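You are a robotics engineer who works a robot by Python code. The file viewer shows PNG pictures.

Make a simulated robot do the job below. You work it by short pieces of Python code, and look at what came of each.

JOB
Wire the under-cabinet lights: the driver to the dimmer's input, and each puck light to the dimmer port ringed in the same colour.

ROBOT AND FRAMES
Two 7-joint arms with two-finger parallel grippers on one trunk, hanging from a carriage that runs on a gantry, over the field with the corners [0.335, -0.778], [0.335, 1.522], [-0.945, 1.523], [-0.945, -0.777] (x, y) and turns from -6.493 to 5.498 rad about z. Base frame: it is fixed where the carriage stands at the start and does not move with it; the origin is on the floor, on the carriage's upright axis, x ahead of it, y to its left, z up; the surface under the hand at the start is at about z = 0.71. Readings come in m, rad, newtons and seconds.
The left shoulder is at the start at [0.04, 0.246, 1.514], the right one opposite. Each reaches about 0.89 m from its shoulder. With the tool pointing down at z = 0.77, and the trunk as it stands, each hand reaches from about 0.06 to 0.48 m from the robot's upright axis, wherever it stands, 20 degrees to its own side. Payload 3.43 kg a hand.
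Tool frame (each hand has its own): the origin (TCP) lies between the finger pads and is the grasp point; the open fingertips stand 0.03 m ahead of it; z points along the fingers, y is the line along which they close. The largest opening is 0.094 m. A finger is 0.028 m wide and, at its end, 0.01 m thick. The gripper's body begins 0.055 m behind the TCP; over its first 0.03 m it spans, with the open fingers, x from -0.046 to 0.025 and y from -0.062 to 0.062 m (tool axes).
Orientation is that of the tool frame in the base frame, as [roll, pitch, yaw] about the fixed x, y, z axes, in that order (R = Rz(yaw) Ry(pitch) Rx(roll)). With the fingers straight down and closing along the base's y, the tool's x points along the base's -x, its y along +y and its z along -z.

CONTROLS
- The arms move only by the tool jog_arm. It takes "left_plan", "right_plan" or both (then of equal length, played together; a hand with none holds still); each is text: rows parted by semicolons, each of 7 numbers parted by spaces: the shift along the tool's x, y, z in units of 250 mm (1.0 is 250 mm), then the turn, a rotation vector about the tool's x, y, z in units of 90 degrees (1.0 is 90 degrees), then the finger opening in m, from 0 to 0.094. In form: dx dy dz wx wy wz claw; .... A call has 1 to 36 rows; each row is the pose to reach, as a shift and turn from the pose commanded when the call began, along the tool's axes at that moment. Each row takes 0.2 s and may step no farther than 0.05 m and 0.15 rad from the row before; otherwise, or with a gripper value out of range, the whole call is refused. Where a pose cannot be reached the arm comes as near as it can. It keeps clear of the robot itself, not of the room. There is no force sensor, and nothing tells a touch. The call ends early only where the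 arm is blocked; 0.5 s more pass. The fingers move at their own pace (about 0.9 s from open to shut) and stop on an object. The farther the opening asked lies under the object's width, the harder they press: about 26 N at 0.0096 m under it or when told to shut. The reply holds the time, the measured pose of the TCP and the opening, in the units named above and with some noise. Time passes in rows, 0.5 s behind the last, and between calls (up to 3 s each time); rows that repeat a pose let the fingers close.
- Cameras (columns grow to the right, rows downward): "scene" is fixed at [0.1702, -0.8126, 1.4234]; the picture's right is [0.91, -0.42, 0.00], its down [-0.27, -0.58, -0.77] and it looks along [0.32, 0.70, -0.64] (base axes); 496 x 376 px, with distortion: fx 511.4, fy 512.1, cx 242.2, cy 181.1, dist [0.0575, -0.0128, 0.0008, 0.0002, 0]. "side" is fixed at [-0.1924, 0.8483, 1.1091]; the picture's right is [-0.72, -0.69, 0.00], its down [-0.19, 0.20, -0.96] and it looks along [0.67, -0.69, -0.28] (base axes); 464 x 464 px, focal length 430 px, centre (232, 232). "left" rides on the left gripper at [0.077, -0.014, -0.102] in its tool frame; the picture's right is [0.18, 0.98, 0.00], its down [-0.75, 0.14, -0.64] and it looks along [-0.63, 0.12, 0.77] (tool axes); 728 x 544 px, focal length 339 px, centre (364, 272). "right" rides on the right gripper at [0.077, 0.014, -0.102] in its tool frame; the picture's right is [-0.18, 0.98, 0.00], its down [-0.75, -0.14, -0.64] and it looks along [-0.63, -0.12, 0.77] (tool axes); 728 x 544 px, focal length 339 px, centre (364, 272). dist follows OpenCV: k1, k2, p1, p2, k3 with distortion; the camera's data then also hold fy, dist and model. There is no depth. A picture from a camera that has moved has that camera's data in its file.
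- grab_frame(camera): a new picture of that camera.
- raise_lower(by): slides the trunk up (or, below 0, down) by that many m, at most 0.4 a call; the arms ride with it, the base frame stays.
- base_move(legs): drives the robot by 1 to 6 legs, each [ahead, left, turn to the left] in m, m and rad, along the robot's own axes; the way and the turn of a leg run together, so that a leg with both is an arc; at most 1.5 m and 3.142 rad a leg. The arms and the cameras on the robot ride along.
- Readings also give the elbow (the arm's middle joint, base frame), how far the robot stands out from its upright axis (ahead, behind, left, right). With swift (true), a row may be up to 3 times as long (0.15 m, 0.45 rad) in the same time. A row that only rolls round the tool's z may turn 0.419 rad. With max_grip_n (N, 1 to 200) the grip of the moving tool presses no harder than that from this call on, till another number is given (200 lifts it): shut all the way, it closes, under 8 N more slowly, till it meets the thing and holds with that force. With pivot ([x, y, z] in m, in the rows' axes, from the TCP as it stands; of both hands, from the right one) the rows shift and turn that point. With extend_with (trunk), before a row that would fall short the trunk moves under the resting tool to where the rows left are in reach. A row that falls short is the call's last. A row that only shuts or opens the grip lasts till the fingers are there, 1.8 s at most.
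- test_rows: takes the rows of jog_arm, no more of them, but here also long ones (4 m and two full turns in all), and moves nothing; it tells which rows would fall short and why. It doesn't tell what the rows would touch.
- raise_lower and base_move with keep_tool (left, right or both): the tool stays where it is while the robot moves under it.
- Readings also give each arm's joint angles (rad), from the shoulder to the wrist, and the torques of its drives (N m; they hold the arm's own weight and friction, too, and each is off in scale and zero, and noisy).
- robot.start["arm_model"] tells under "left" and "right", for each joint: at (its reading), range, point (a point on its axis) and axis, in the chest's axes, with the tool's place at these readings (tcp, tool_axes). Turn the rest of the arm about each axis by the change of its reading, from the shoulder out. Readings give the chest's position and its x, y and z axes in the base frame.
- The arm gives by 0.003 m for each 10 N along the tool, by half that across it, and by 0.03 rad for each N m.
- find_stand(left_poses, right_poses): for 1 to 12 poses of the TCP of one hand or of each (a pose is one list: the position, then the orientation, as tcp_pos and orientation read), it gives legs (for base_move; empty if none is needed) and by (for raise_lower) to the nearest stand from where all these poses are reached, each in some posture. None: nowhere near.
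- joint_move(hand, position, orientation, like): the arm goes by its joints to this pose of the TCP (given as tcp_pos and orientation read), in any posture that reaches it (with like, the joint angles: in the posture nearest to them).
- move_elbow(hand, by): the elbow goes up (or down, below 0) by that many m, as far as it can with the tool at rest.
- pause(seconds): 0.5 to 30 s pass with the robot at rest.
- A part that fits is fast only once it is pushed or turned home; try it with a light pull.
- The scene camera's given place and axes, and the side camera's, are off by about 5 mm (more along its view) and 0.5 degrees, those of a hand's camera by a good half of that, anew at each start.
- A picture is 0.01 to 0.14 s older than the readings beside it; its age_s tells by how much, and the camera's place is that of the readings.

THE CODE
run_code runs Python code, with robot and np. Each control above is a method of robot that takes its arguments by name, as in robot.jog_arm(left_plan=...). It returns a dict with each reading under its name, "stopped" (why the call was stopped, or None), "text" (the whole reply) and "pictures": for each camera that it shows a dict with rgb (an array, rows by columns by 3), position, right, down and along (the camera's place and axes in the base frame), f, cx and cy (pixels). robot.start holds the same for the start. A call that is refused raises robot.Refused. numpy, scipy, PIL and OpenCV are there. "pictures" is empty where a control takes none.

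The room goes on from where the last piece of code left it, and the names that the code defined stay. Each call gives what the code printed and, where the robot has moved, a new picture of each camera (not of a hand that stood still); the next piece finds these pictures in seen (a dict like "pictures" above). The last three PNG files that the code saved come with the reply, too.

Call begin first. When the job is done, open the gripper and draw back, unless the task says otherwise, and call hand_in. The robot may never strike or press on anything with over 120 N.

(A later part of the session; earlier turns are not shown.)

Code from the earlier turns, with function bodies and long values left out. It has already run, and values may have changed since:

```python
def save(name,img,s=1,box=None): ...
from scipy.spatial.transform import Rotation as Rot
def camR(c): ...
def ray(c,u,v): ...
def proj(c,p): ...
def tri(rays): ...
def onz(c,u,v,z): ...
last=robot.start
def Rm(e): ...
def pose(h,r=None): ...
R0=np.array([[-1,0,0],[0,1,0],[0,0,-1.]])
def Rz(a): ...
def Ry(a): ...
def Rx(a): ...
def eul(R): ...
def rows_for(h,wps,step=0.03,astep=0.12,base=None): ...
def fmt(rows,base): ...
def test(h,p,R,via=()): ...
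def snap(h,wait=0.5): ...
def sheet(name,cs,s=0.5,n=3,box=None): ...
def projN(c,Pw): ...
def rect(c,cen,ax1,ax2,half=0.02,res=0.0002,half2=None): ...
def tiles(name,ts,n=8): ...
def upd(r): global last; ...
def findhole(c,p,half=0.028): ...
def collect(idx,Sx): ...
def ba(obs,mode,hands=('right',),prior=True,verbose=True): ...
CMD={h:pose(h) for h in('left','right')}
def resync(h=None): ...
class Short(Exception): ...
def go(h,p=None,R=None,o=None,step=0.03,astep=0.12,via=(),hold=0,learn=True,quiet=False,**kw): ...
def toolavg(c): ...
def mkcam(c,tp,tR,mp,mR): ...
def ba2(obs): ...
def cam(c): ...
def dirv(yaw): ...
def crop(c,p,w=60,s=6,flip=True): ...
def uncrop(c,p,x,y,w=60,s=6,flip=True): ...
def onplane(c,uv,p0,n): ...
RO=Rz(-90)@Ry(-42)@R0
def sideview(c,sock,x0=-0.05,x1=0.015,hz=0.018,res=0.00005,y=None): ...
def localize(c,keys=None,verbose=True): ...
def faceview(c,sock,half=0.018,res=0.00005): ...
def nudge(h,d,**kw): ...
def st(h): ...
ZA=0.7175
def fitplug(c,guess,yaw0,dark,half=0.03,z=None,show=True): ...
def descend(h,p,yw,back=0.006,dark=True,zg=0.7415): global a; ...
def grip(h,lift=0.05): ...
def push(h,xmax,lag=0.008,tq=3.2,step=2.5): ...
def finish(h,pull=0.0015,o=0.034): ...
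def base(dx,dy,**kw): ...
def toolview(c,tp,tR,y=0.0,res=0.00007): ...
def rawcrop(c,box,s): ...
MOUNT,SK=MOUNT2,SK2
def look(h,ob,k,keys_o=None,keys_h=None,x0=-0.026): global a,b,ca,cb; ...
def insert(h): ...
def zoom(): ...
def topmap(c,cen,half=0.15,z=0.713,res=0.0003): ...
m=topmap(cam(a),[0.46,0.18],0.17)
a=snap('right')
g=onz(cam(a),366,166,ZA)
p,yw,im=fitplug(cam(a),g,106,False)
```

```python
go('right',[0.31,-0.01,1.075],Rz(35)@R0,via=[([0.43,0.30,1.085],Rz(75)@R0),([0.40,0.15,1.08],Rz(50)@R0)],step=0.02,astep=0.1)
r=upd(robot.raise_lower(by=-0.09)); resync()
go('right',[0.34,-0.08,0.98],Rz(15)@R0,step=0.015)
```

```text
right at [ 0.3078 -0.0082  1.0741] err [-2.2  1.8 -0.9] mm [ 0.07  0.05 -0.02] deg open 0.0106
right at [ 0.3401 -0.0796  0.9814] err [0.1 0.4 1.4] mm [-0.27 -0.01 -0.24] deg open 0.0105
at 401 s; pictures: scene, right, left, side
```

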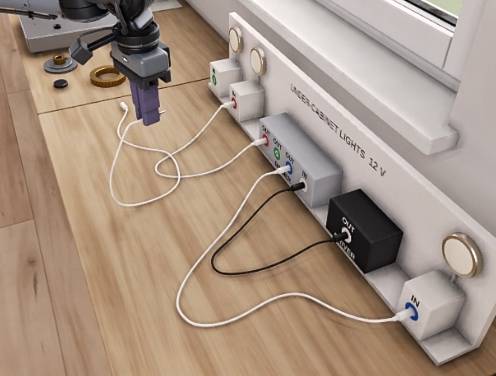

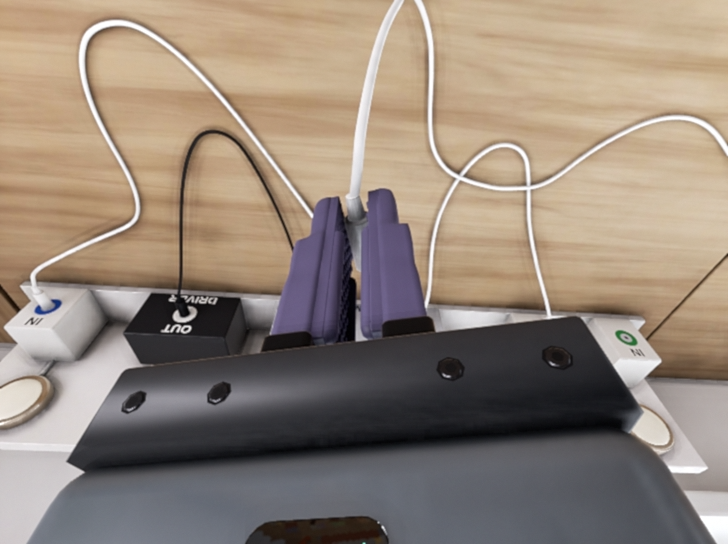

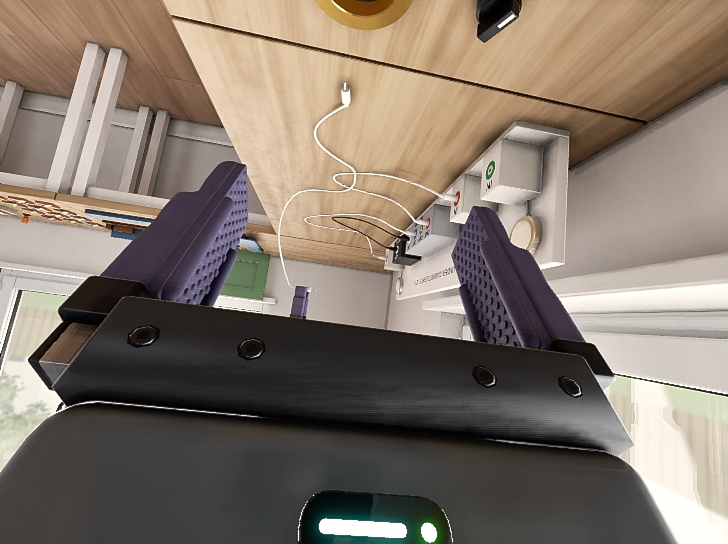

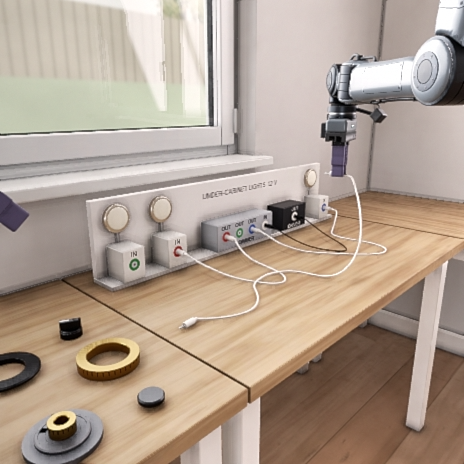

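```python
go('right',[0.46,-0.08,0.96],R0,step=0.015)
r=upd(robot.raise_lower(by=-0.11)); resync()
go('right',[0.50,-0.06,0.82],R0,step=0.015)
base(0.13,-0.30,keep_tool='right')
go('right',[0.54,-0.033,0.79],R0,step=0.012)
go('right',[0.56,-0.033,0.7875],R0,step=0.008)
go('left',[0.547,0.082,0.80],Rz(-88)@Ry(-42)@R0,via=[([0.53,0.20,0.86],RO),([0.535,0.10,0.83],RO)],step=0.02)
a=snap('right'); b=snap('left',0); cb=localize(b,['dg'])
tiles('a.png',[('',sideview(cb,SK['dg'],-0.07,0.01))],1); print(CMD['right'][0],np.degrees(Rot.from_matrix(CMD['right'][1]@R0.T).as_rotvec()),last['right_joint angles'])
```

```text
right at [ 0.4583 -0.0815  0.9605] err [-1.7 -1.5  0.5] mm [ 0.03 -0.29 -0.21] deg open 0.0105
right at [ 0.4999 -0.0595  0.8197] err [-0.1  0.5 -0.3] mm [ 0.21  0.17 -0.21] deg open 0.0106
chest [0.0904, 0.1039, 1.3877] [0.0907, 0.1017, 0.001] L [0.5284 0.3762 0.8895] R [ 0.5008 -0.063   0.8209]
right at [ 0.5396 -0.0337  0.7872] err [-0.4 -0.7 -2.8] mm [-0.03  0.29 -0.15] deg open 0.0106
right at [ 0.5597 -0.0334  0.7881] err [-0.3 -0.4  0.6] mm [ 0.15 -0.06  0.26] deg open 0.0106
left at [0.5473 0.0823 0.8021] err [0.3 0.3 2.1] mm [-0.    0.15 -0.18] deg open 0.0938
left ['dg'] shift [-0.44 -0.18  0.07 -0.12  0.1  -0.52] res [-0.03  0.  ] tcp [0.5481 0.0814 0.8014] rot [-32.24 -33.13 -83.8 ]
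[ 0.5599 -0.0331  0.7877] [ 0.0496 -0.019   0.0877] [0.182, -0.138, -0.237, 1.213, 0.536, -1.396, -0.276]
at 421 s; pictures: scene, right, left, side, a.png
```

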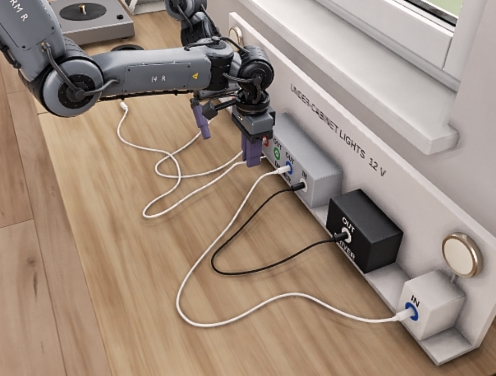

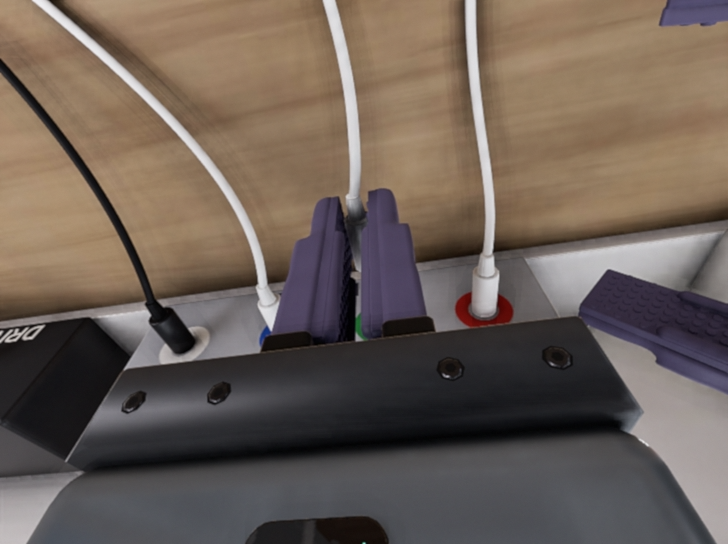

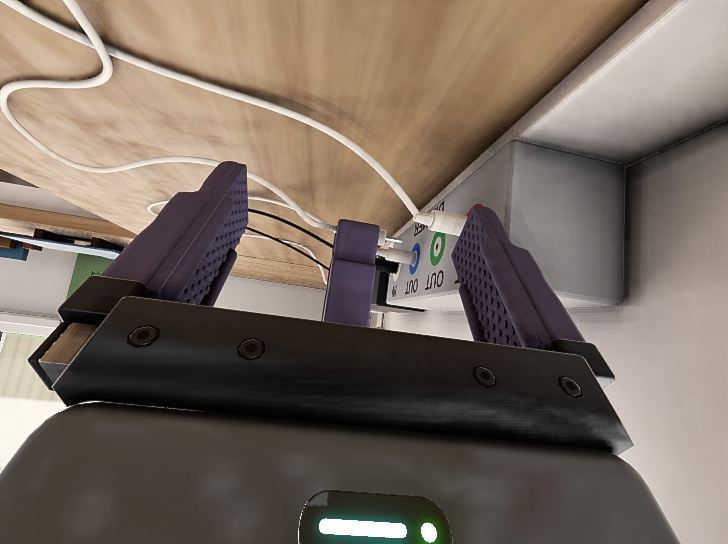

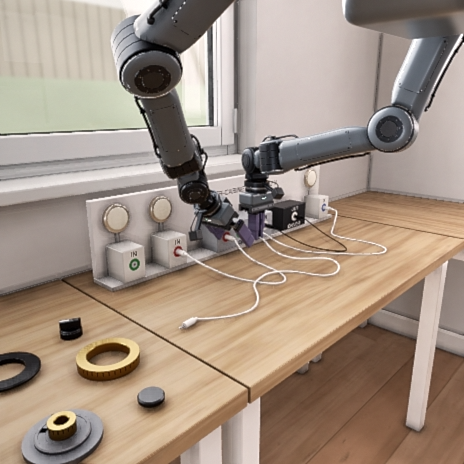

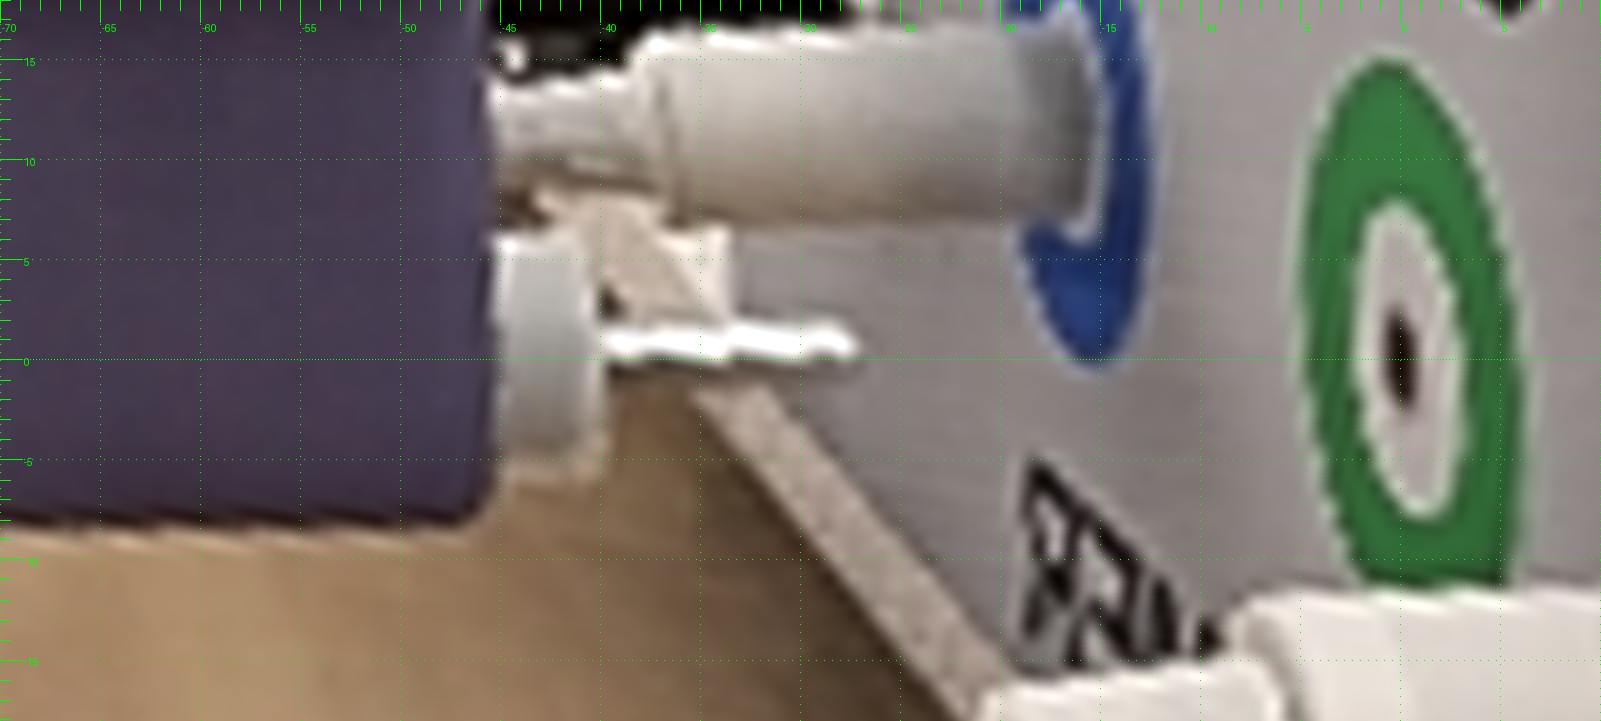

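```python
nudge('right',[23.8,0,-0.3],step=0.007)
look('right','left','dg',['dg'],['none'])
```

```text
right at [ 0.5826 -0.033   0.7883] err [-1.1  0.1  0.9] mm [-0.02 -0.04  0.18] deg open 0.0106
no holes
left ['dg'] shift [-0.48 -0.2   0.07 -0.13  0.11 -0.56] res [-0.03  0.  ] tcp [0.5481 0.0814 0.8014] rot [-32.24 -33.13 -83.8 ]
tip y - socket y (mm) 0.75 torq [14.5, -5.71, -1.78, 7.53, -0.04, 0.01, -0.14] cmd [ 0.5837 -0.0331  0.7874]
at 422 s; pictures: scene, right, side, a.png
```

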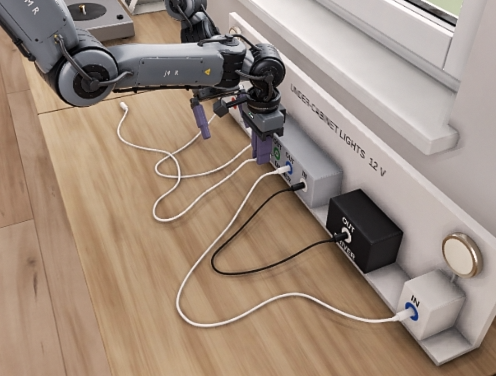

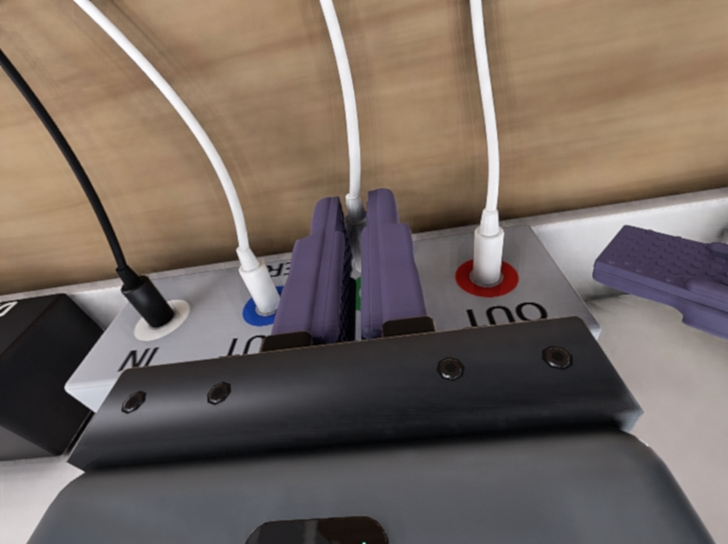

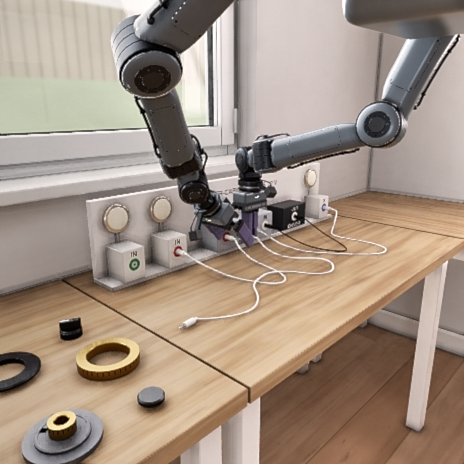

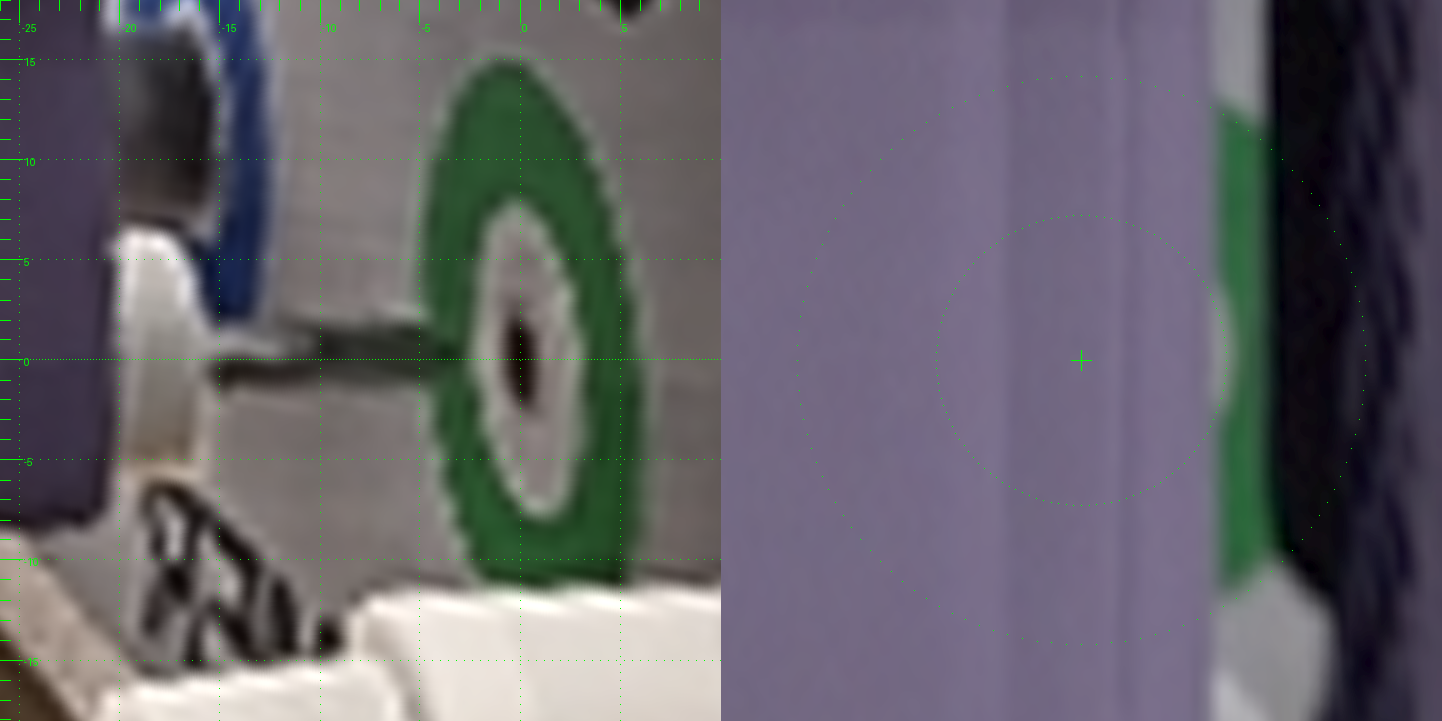

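```python
nudge('right',[1.5,0,-0.2])
ok=insert('right')
look('right','left','dg',['none'],['none'])
```

```text
right at [ 0.5849 -0.0322  0.7874] err [-0.3  0.9  0.2] mm [-0.02 -0.04  0.18] deg open 0.0106
cmd 0.5877 meas [ 0.5874 -0.033   0.7875] tq [0.12, 0.0, 0.02] open 0.0106
cmd 0.5902 meas [ 0.589  -0.0323  0.7878] tq [0.02, 0.18, -0.05] open 0.0106
cmd 0.5927 meas [ 0.5916 -0.0317  0.7874] tq [-0.11, 0.59, -0.04] open 0.0106
cmd 0.5952 meas [ 0.5941 -0.0329  0.7883] tq [-0.05, 0.65, -0.04] open 0.0106
cmd 0.5977 meas [ 0.5945 -0.0337  0.7874] tq [-0.18, 1.02, -0.04] open 0.0106
cmd 0.6002 meas [ 0.5952 -0.0325  0.7873] tq [-0.36, 1.53, -0.17] open 0.0106
cmd 0.6027 meas [ 0.596  -0.0325  0.7879] tq [-0.49, 2.0, -0.22] open 0.0106
cmd 0.6052 meas [ 0.6005 -0.0328  0.7869] tq [-0.39, 1.69, -0.07] open 0.0106
cmd 0.6077 meas [ 0.6007 -0.0328  0.7869] tq [-0.51, 2.28, -0.04] open 0.0106
cmd 0.6102 meas [ 0.601  -0.0328  0.7867] tq [-0.73, 3.08, -0.07] open 0.0106
no holes
no holes
tip y - socket y (mm) 0.51 torq [21.91, -5.48, -2.25, 9.33, -0.73, 3.2, -0.08] cmd [ 0.6102 -0.0331  0.7872]
at 428 s; pictures: scene, right, left, side, a.png
```

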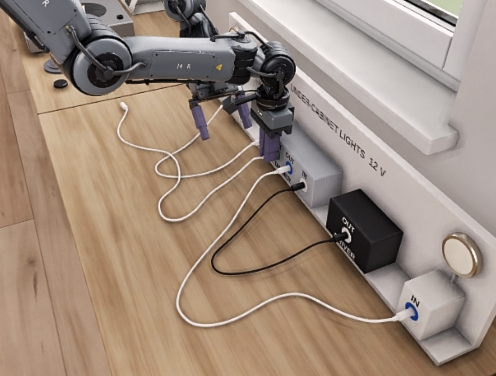

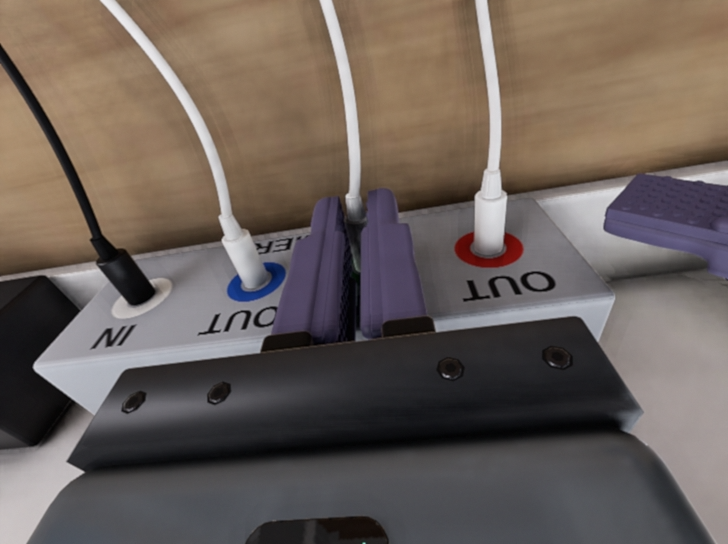

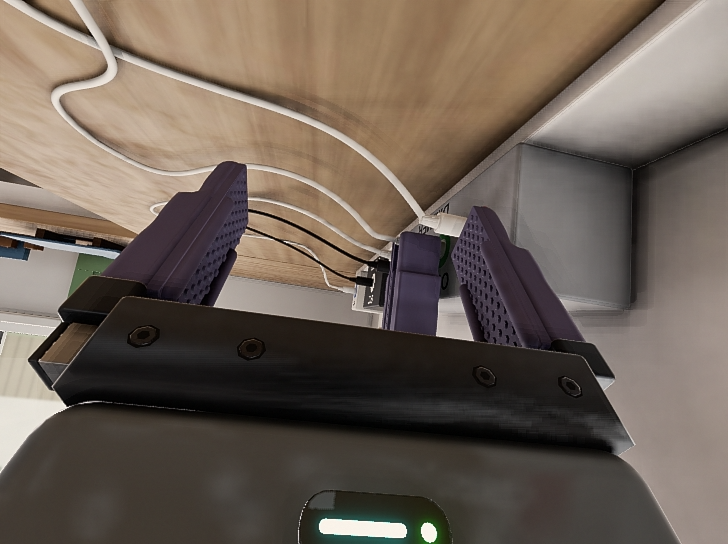

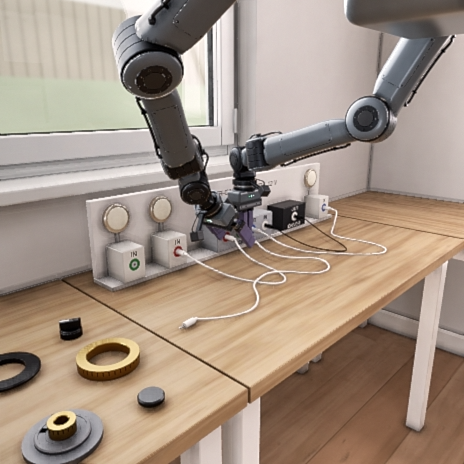

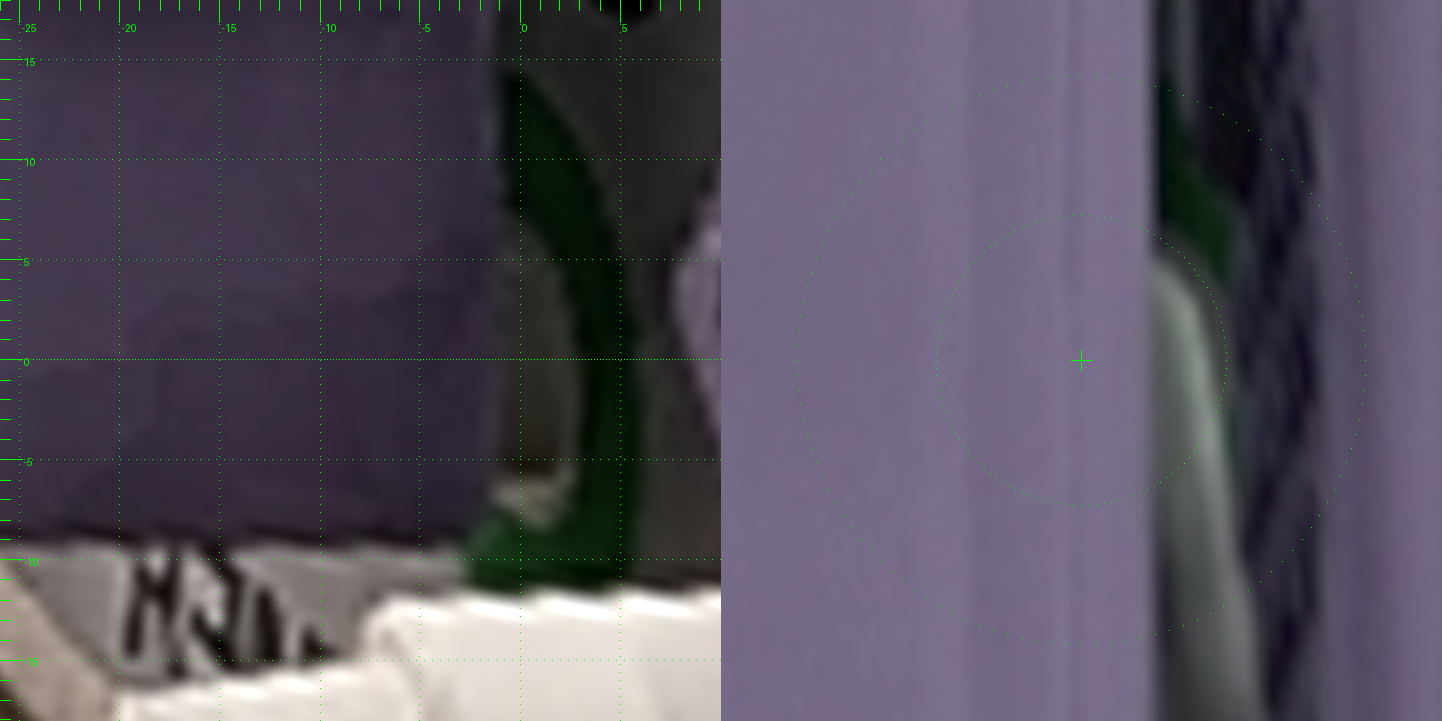

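```python
finish('right',pull=0.0025,o=0.03)
look('right','left','dg',['none'],['none'],x0=-0.03)
```

```text
cmd 0.6016 meas [ 0.6006 -0.0328  0.7864] tq [-0.17, 0.45, -0.12]
cmd 0.5981 meas [ 0.6    -0.0311  0.787 ] tq [0.08, -0.8, -0.13]
cmd 0.6026 meas [ 0.6001 -0.0311  0.7871] tq [-0.03, 0.26, -0.04]
right at [ 0.6018 -0.0322  0.7876] err [-0.8  0.9  0.4] mm [-0.26 -0.33 -0.05] deg open 0.0297
right at [ 0.5921 -0.0333  0.8369] err [-0.5 -0.2 -0.3] mm [-0.26 -0.33 -0.05] deg open 0.0297
no holes
no holes
tip y - socket y (mm) 0.49 torq [15.82, -5.35, -0.89, 7.2, 0.05, 0.03, -0.09] cmd [ 0.5926 -0.0331  0.8372]
at 434 s; pictures: scene, right, left, side, a.png
```

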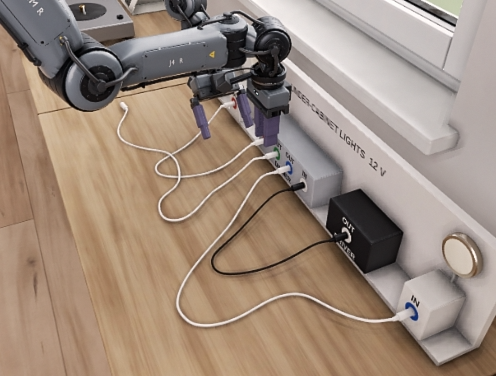

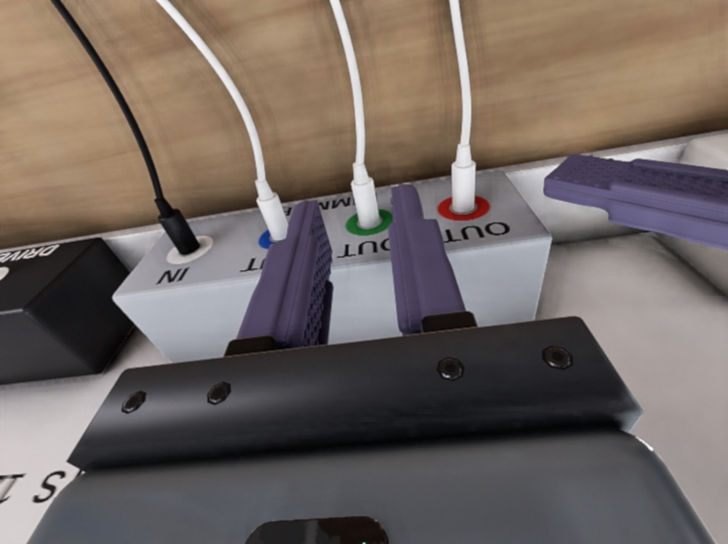

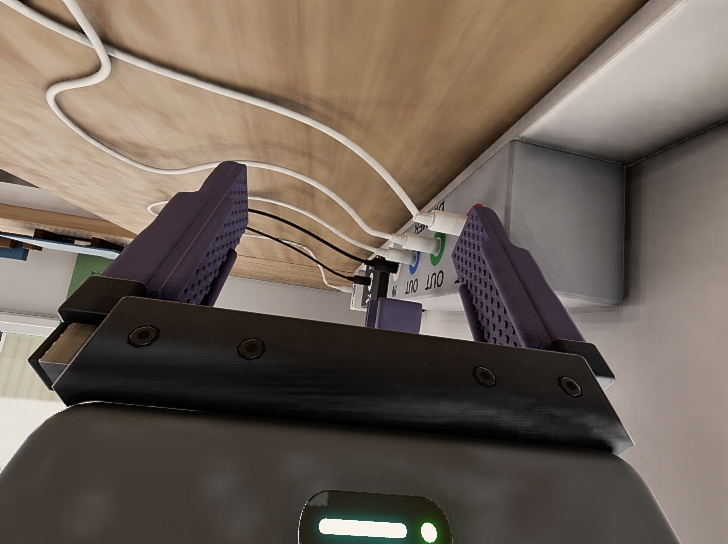

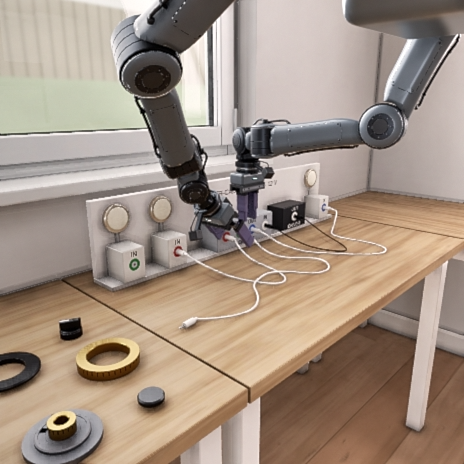

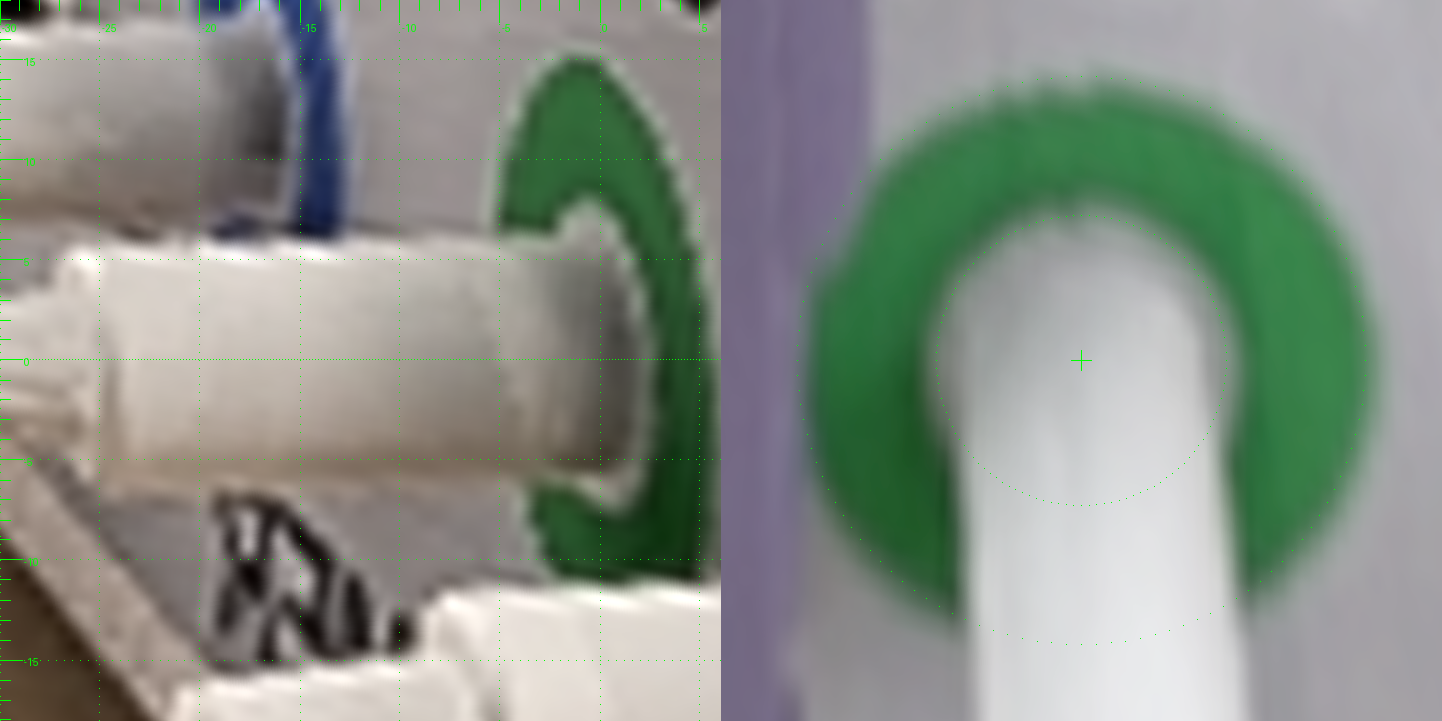

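```python
go('left',[0.51,0.33,0.89],RO,via=[([0.535,0.11,0.84],RO)])
go('right',[0.45,0.03,0.86],Rz(85)@R0,via=[([0.55,-0.033,0.86],R0)],o=0.034)
base(-0.01,0.30)
go('right',[0.38,0.38,0.81],Rz(95)@R0)
a=snap('right')
p,yw,im=fitplug(cam(a),[0.378,0.37],95,False); tiles('a.png',[('',im)],1)
```

```text
left at [0.5109 0.3306 0.89  ] err [0.9 0.6 0. ] mm [0.06 0.03 0.28] deg open 0.0938
right at [0.4503 0.031  0.8595] err [ 0.3  1.  -0.5] mm [ 0.1  -0.16 -0.05] deg open 0.0335
chest [0.0806, 0.4002, 1.3896] [0.0818, 0.3996, 0.001] L [0.5007 0.6267 0.8898] R [0.4409 0.3284 0.8614]
right at [0.3798 0.3799 0.8085] err [-0.2 -0.1 -1.5] mm [-0.33 -0.12 -0.14] deg open 0.0335
plug [0.3819 0.3699 0.7175] yaw 97.1 L 33.3 W 13.0
at 443 s; pictures: scene, right, left, side, a.png
```

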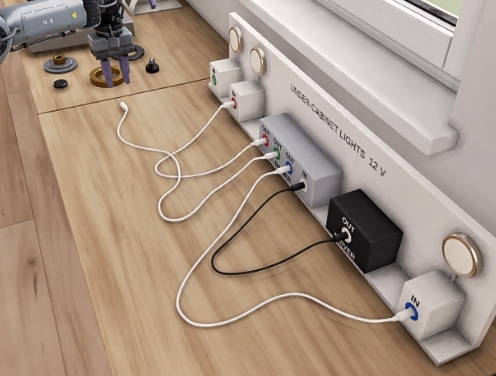

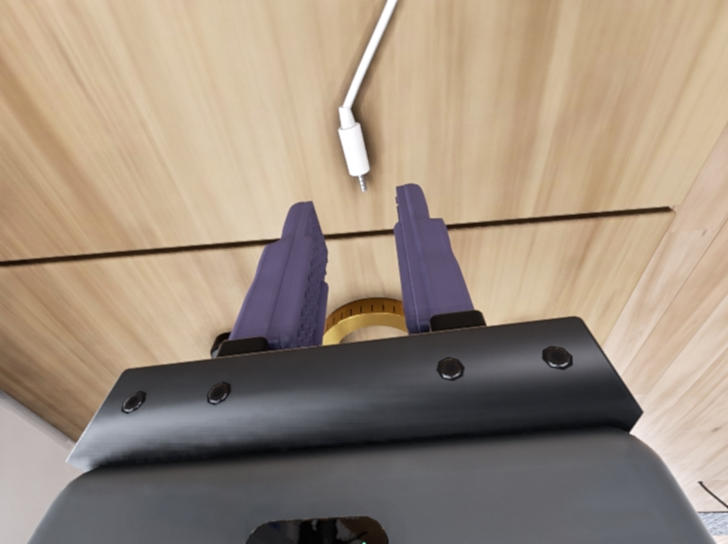

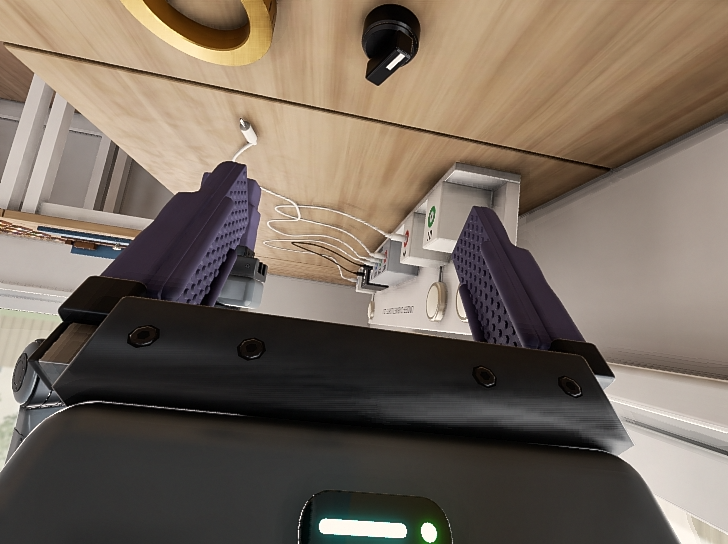

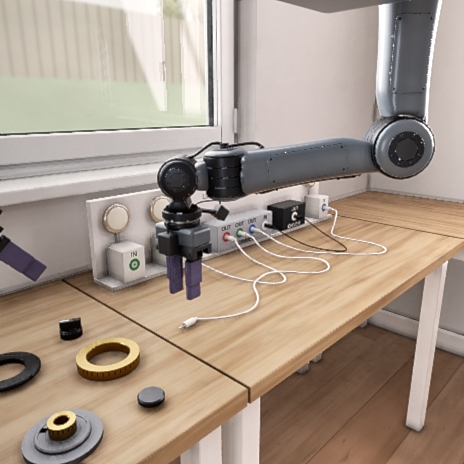

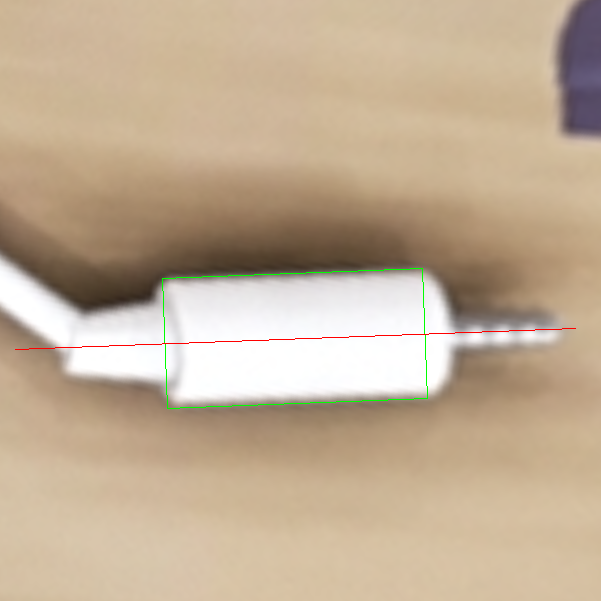

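```python
pm,ywm=descend('right',p,yw,back=0.007,dark=False,zg=0.741)
```

```text
right at [0.3817 0.363  0.7668] err [-1.1  0.1 -1.2] mm [ 0.16  0.11 -0.1 ] deg open 0.0335
plug [0.3821 0.3701 0.7175] yaw 97.0 L 34.5 W 12.8
right at [0.383  0.3625 0.7402] err [-0.1 -0.5 -0.8] mm [ 0.16  0.11 -0.04] deg open 0.0335
at 447 s; pictures: scene, right, side, a.png
```

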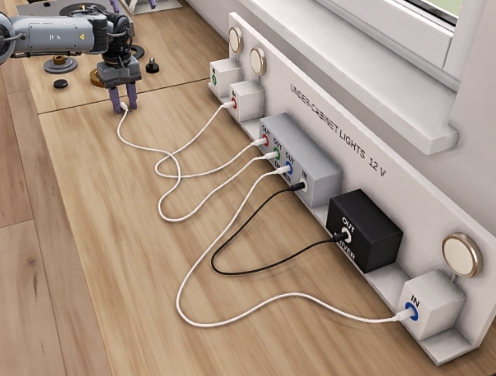

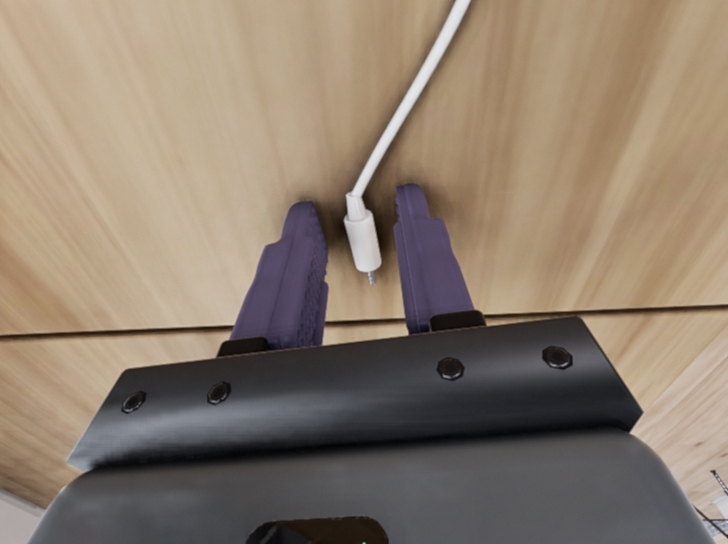

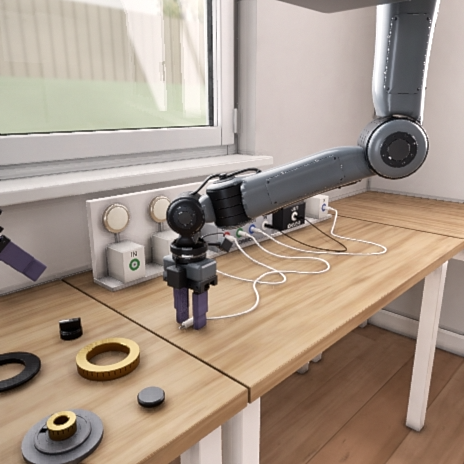

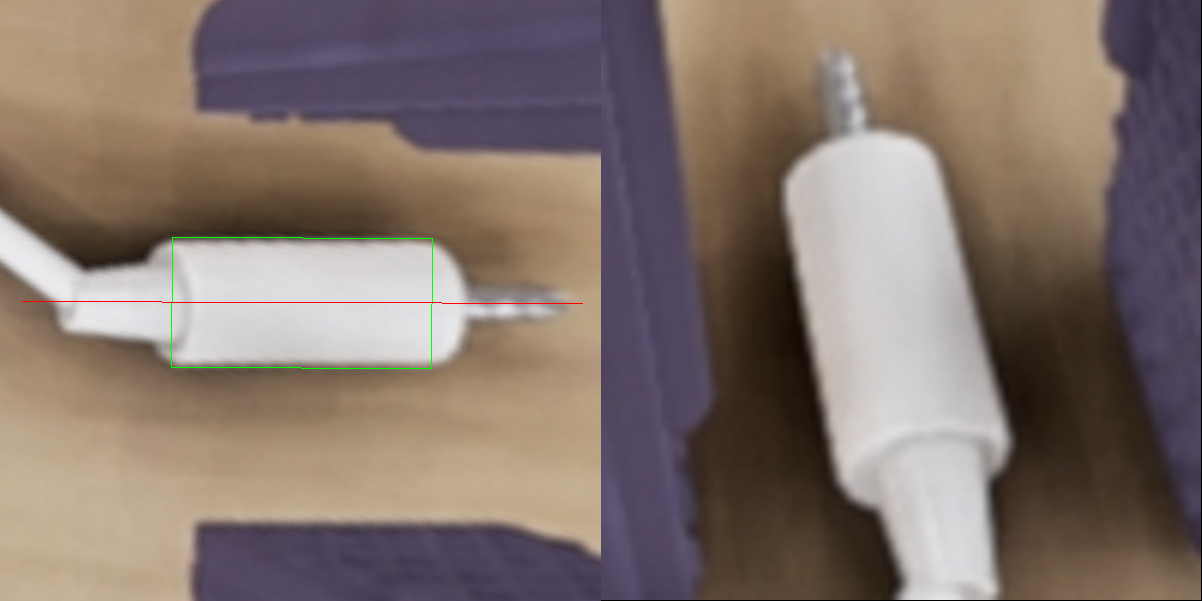

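```python
grip('right',0.05)
go('right',[0.56,0.327,0.7875],R0,via=[([0.46,0.35,0.795],Rz(45)@R0)],step=0.015,astep=0.1)
go('left',[0.547,0.44,0.79],Rz(-88)@Ry(-42)@R0,via=[([0.535,0.49,0.83],RO)],step=0.02)
a=snap('right'); b=snap('left',0); cb=localize(b,['pg'])
tiles('a.png',[('',sideview(cb,SK['pg'],-0.07,0.01))],1); print(CMD['right'][0],np.degrees(Rot.from_matrix(CMD['right'][1]@R0.T).as_rotvec()),last['right_joint angles'])
```

```text
right at [0.3831 0.3625 0.7403] err [-0.  -0.5 -0.7] mm [ 0.16  0.11 -0.04] deg open 0.0103
right at [0.3825 0.3626 0.7914] err [-0.6 -0.4  0.4] mm [ 0.16  0.11 -0.04] deg open 0.0103
right at [0.5603 0.3281 0.7872] err [ 0.3  1.1 -0.3] mm [0.26 0.17 0.03] deg open 0.0104
left at [0.5483 0.4401 0.79  ] err [1.3 0.1 0. ] mm [-0.28  0.02 -0.18] deg open 0.0938
left ['pg'] shift [-0.22 -0.11  0.15 -0.16 -0.04 -0.27] res [-0.02  0.01] tcp [0.5479 0.4405 0.7904] rot [-32.34 -33.48 -83.81]
[0.5601 0.3273 0.7874] [0.0658 0.043  0.0084] [0.248, -0.164, -0.34, 1.1, 0.337, -1.381, 0.037]
at 458 s; pictures: scene, right, left, side, a.png
```

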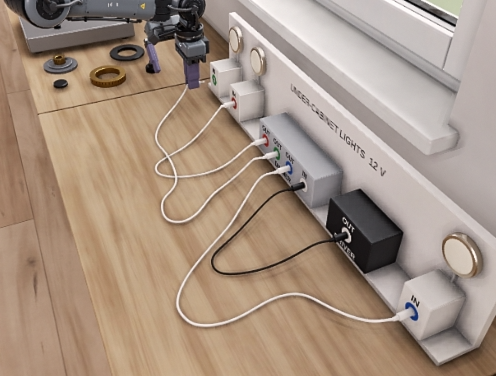

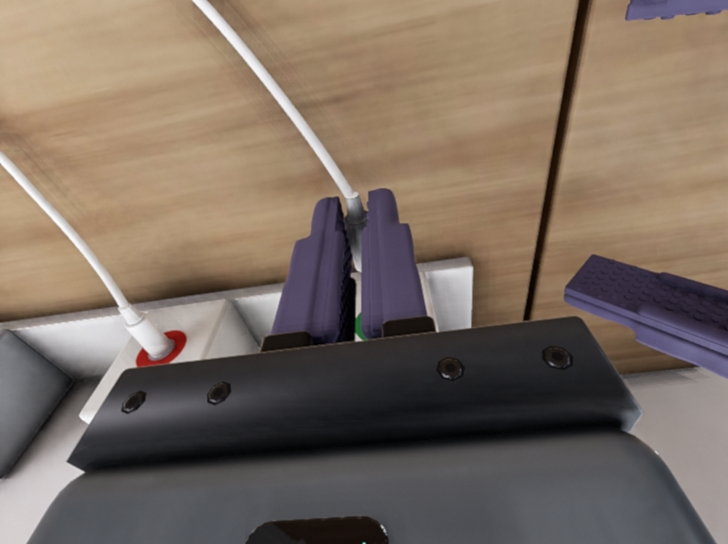

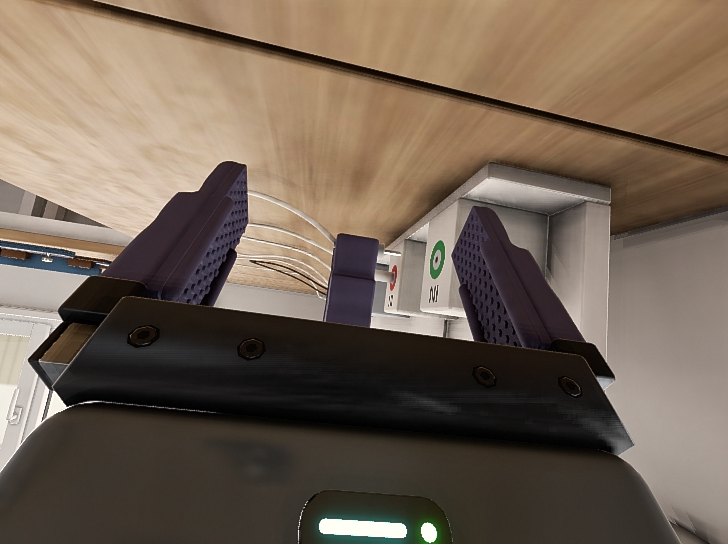

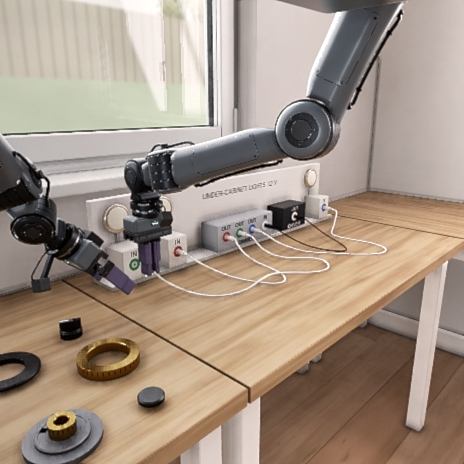

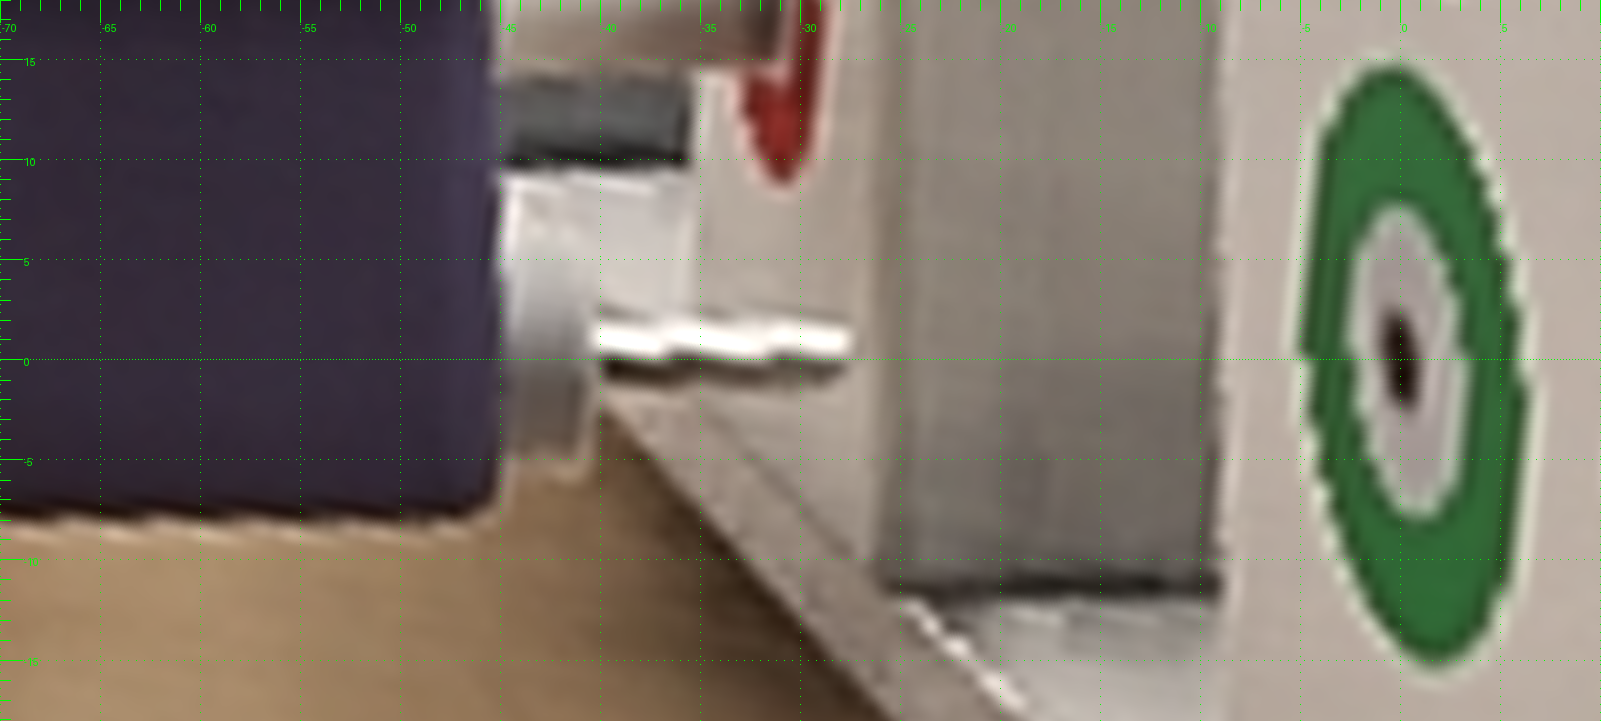

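```python
nudge('right',[24,-0.3,-0.5],step=0.007)
look('right','left','pg',['pg'],['none'])
```

```text
right at [0.5847 0.3274 0.7862] err [ 0.6  0.4 -0.7] mm [0.2  0.13 0.08] deg open 0.0104
no holes
left ['pg'] shift [-0.22 -0.11  0.12 -0.13 -0.02 -0.27] res [-0.02  0.01] tcp [0.5479 0.4404 0.7905] rot [-32.34 -33.48 -83.81]
tip y - socket y (mm) 0.26 torq [15.8, -7.31, -2.16, 7.18, 0.02, -0.04, -0.16] cmd [0.5841 0.327  0.7869]
at 460 s; pictures: scene, right, side, a.png
```

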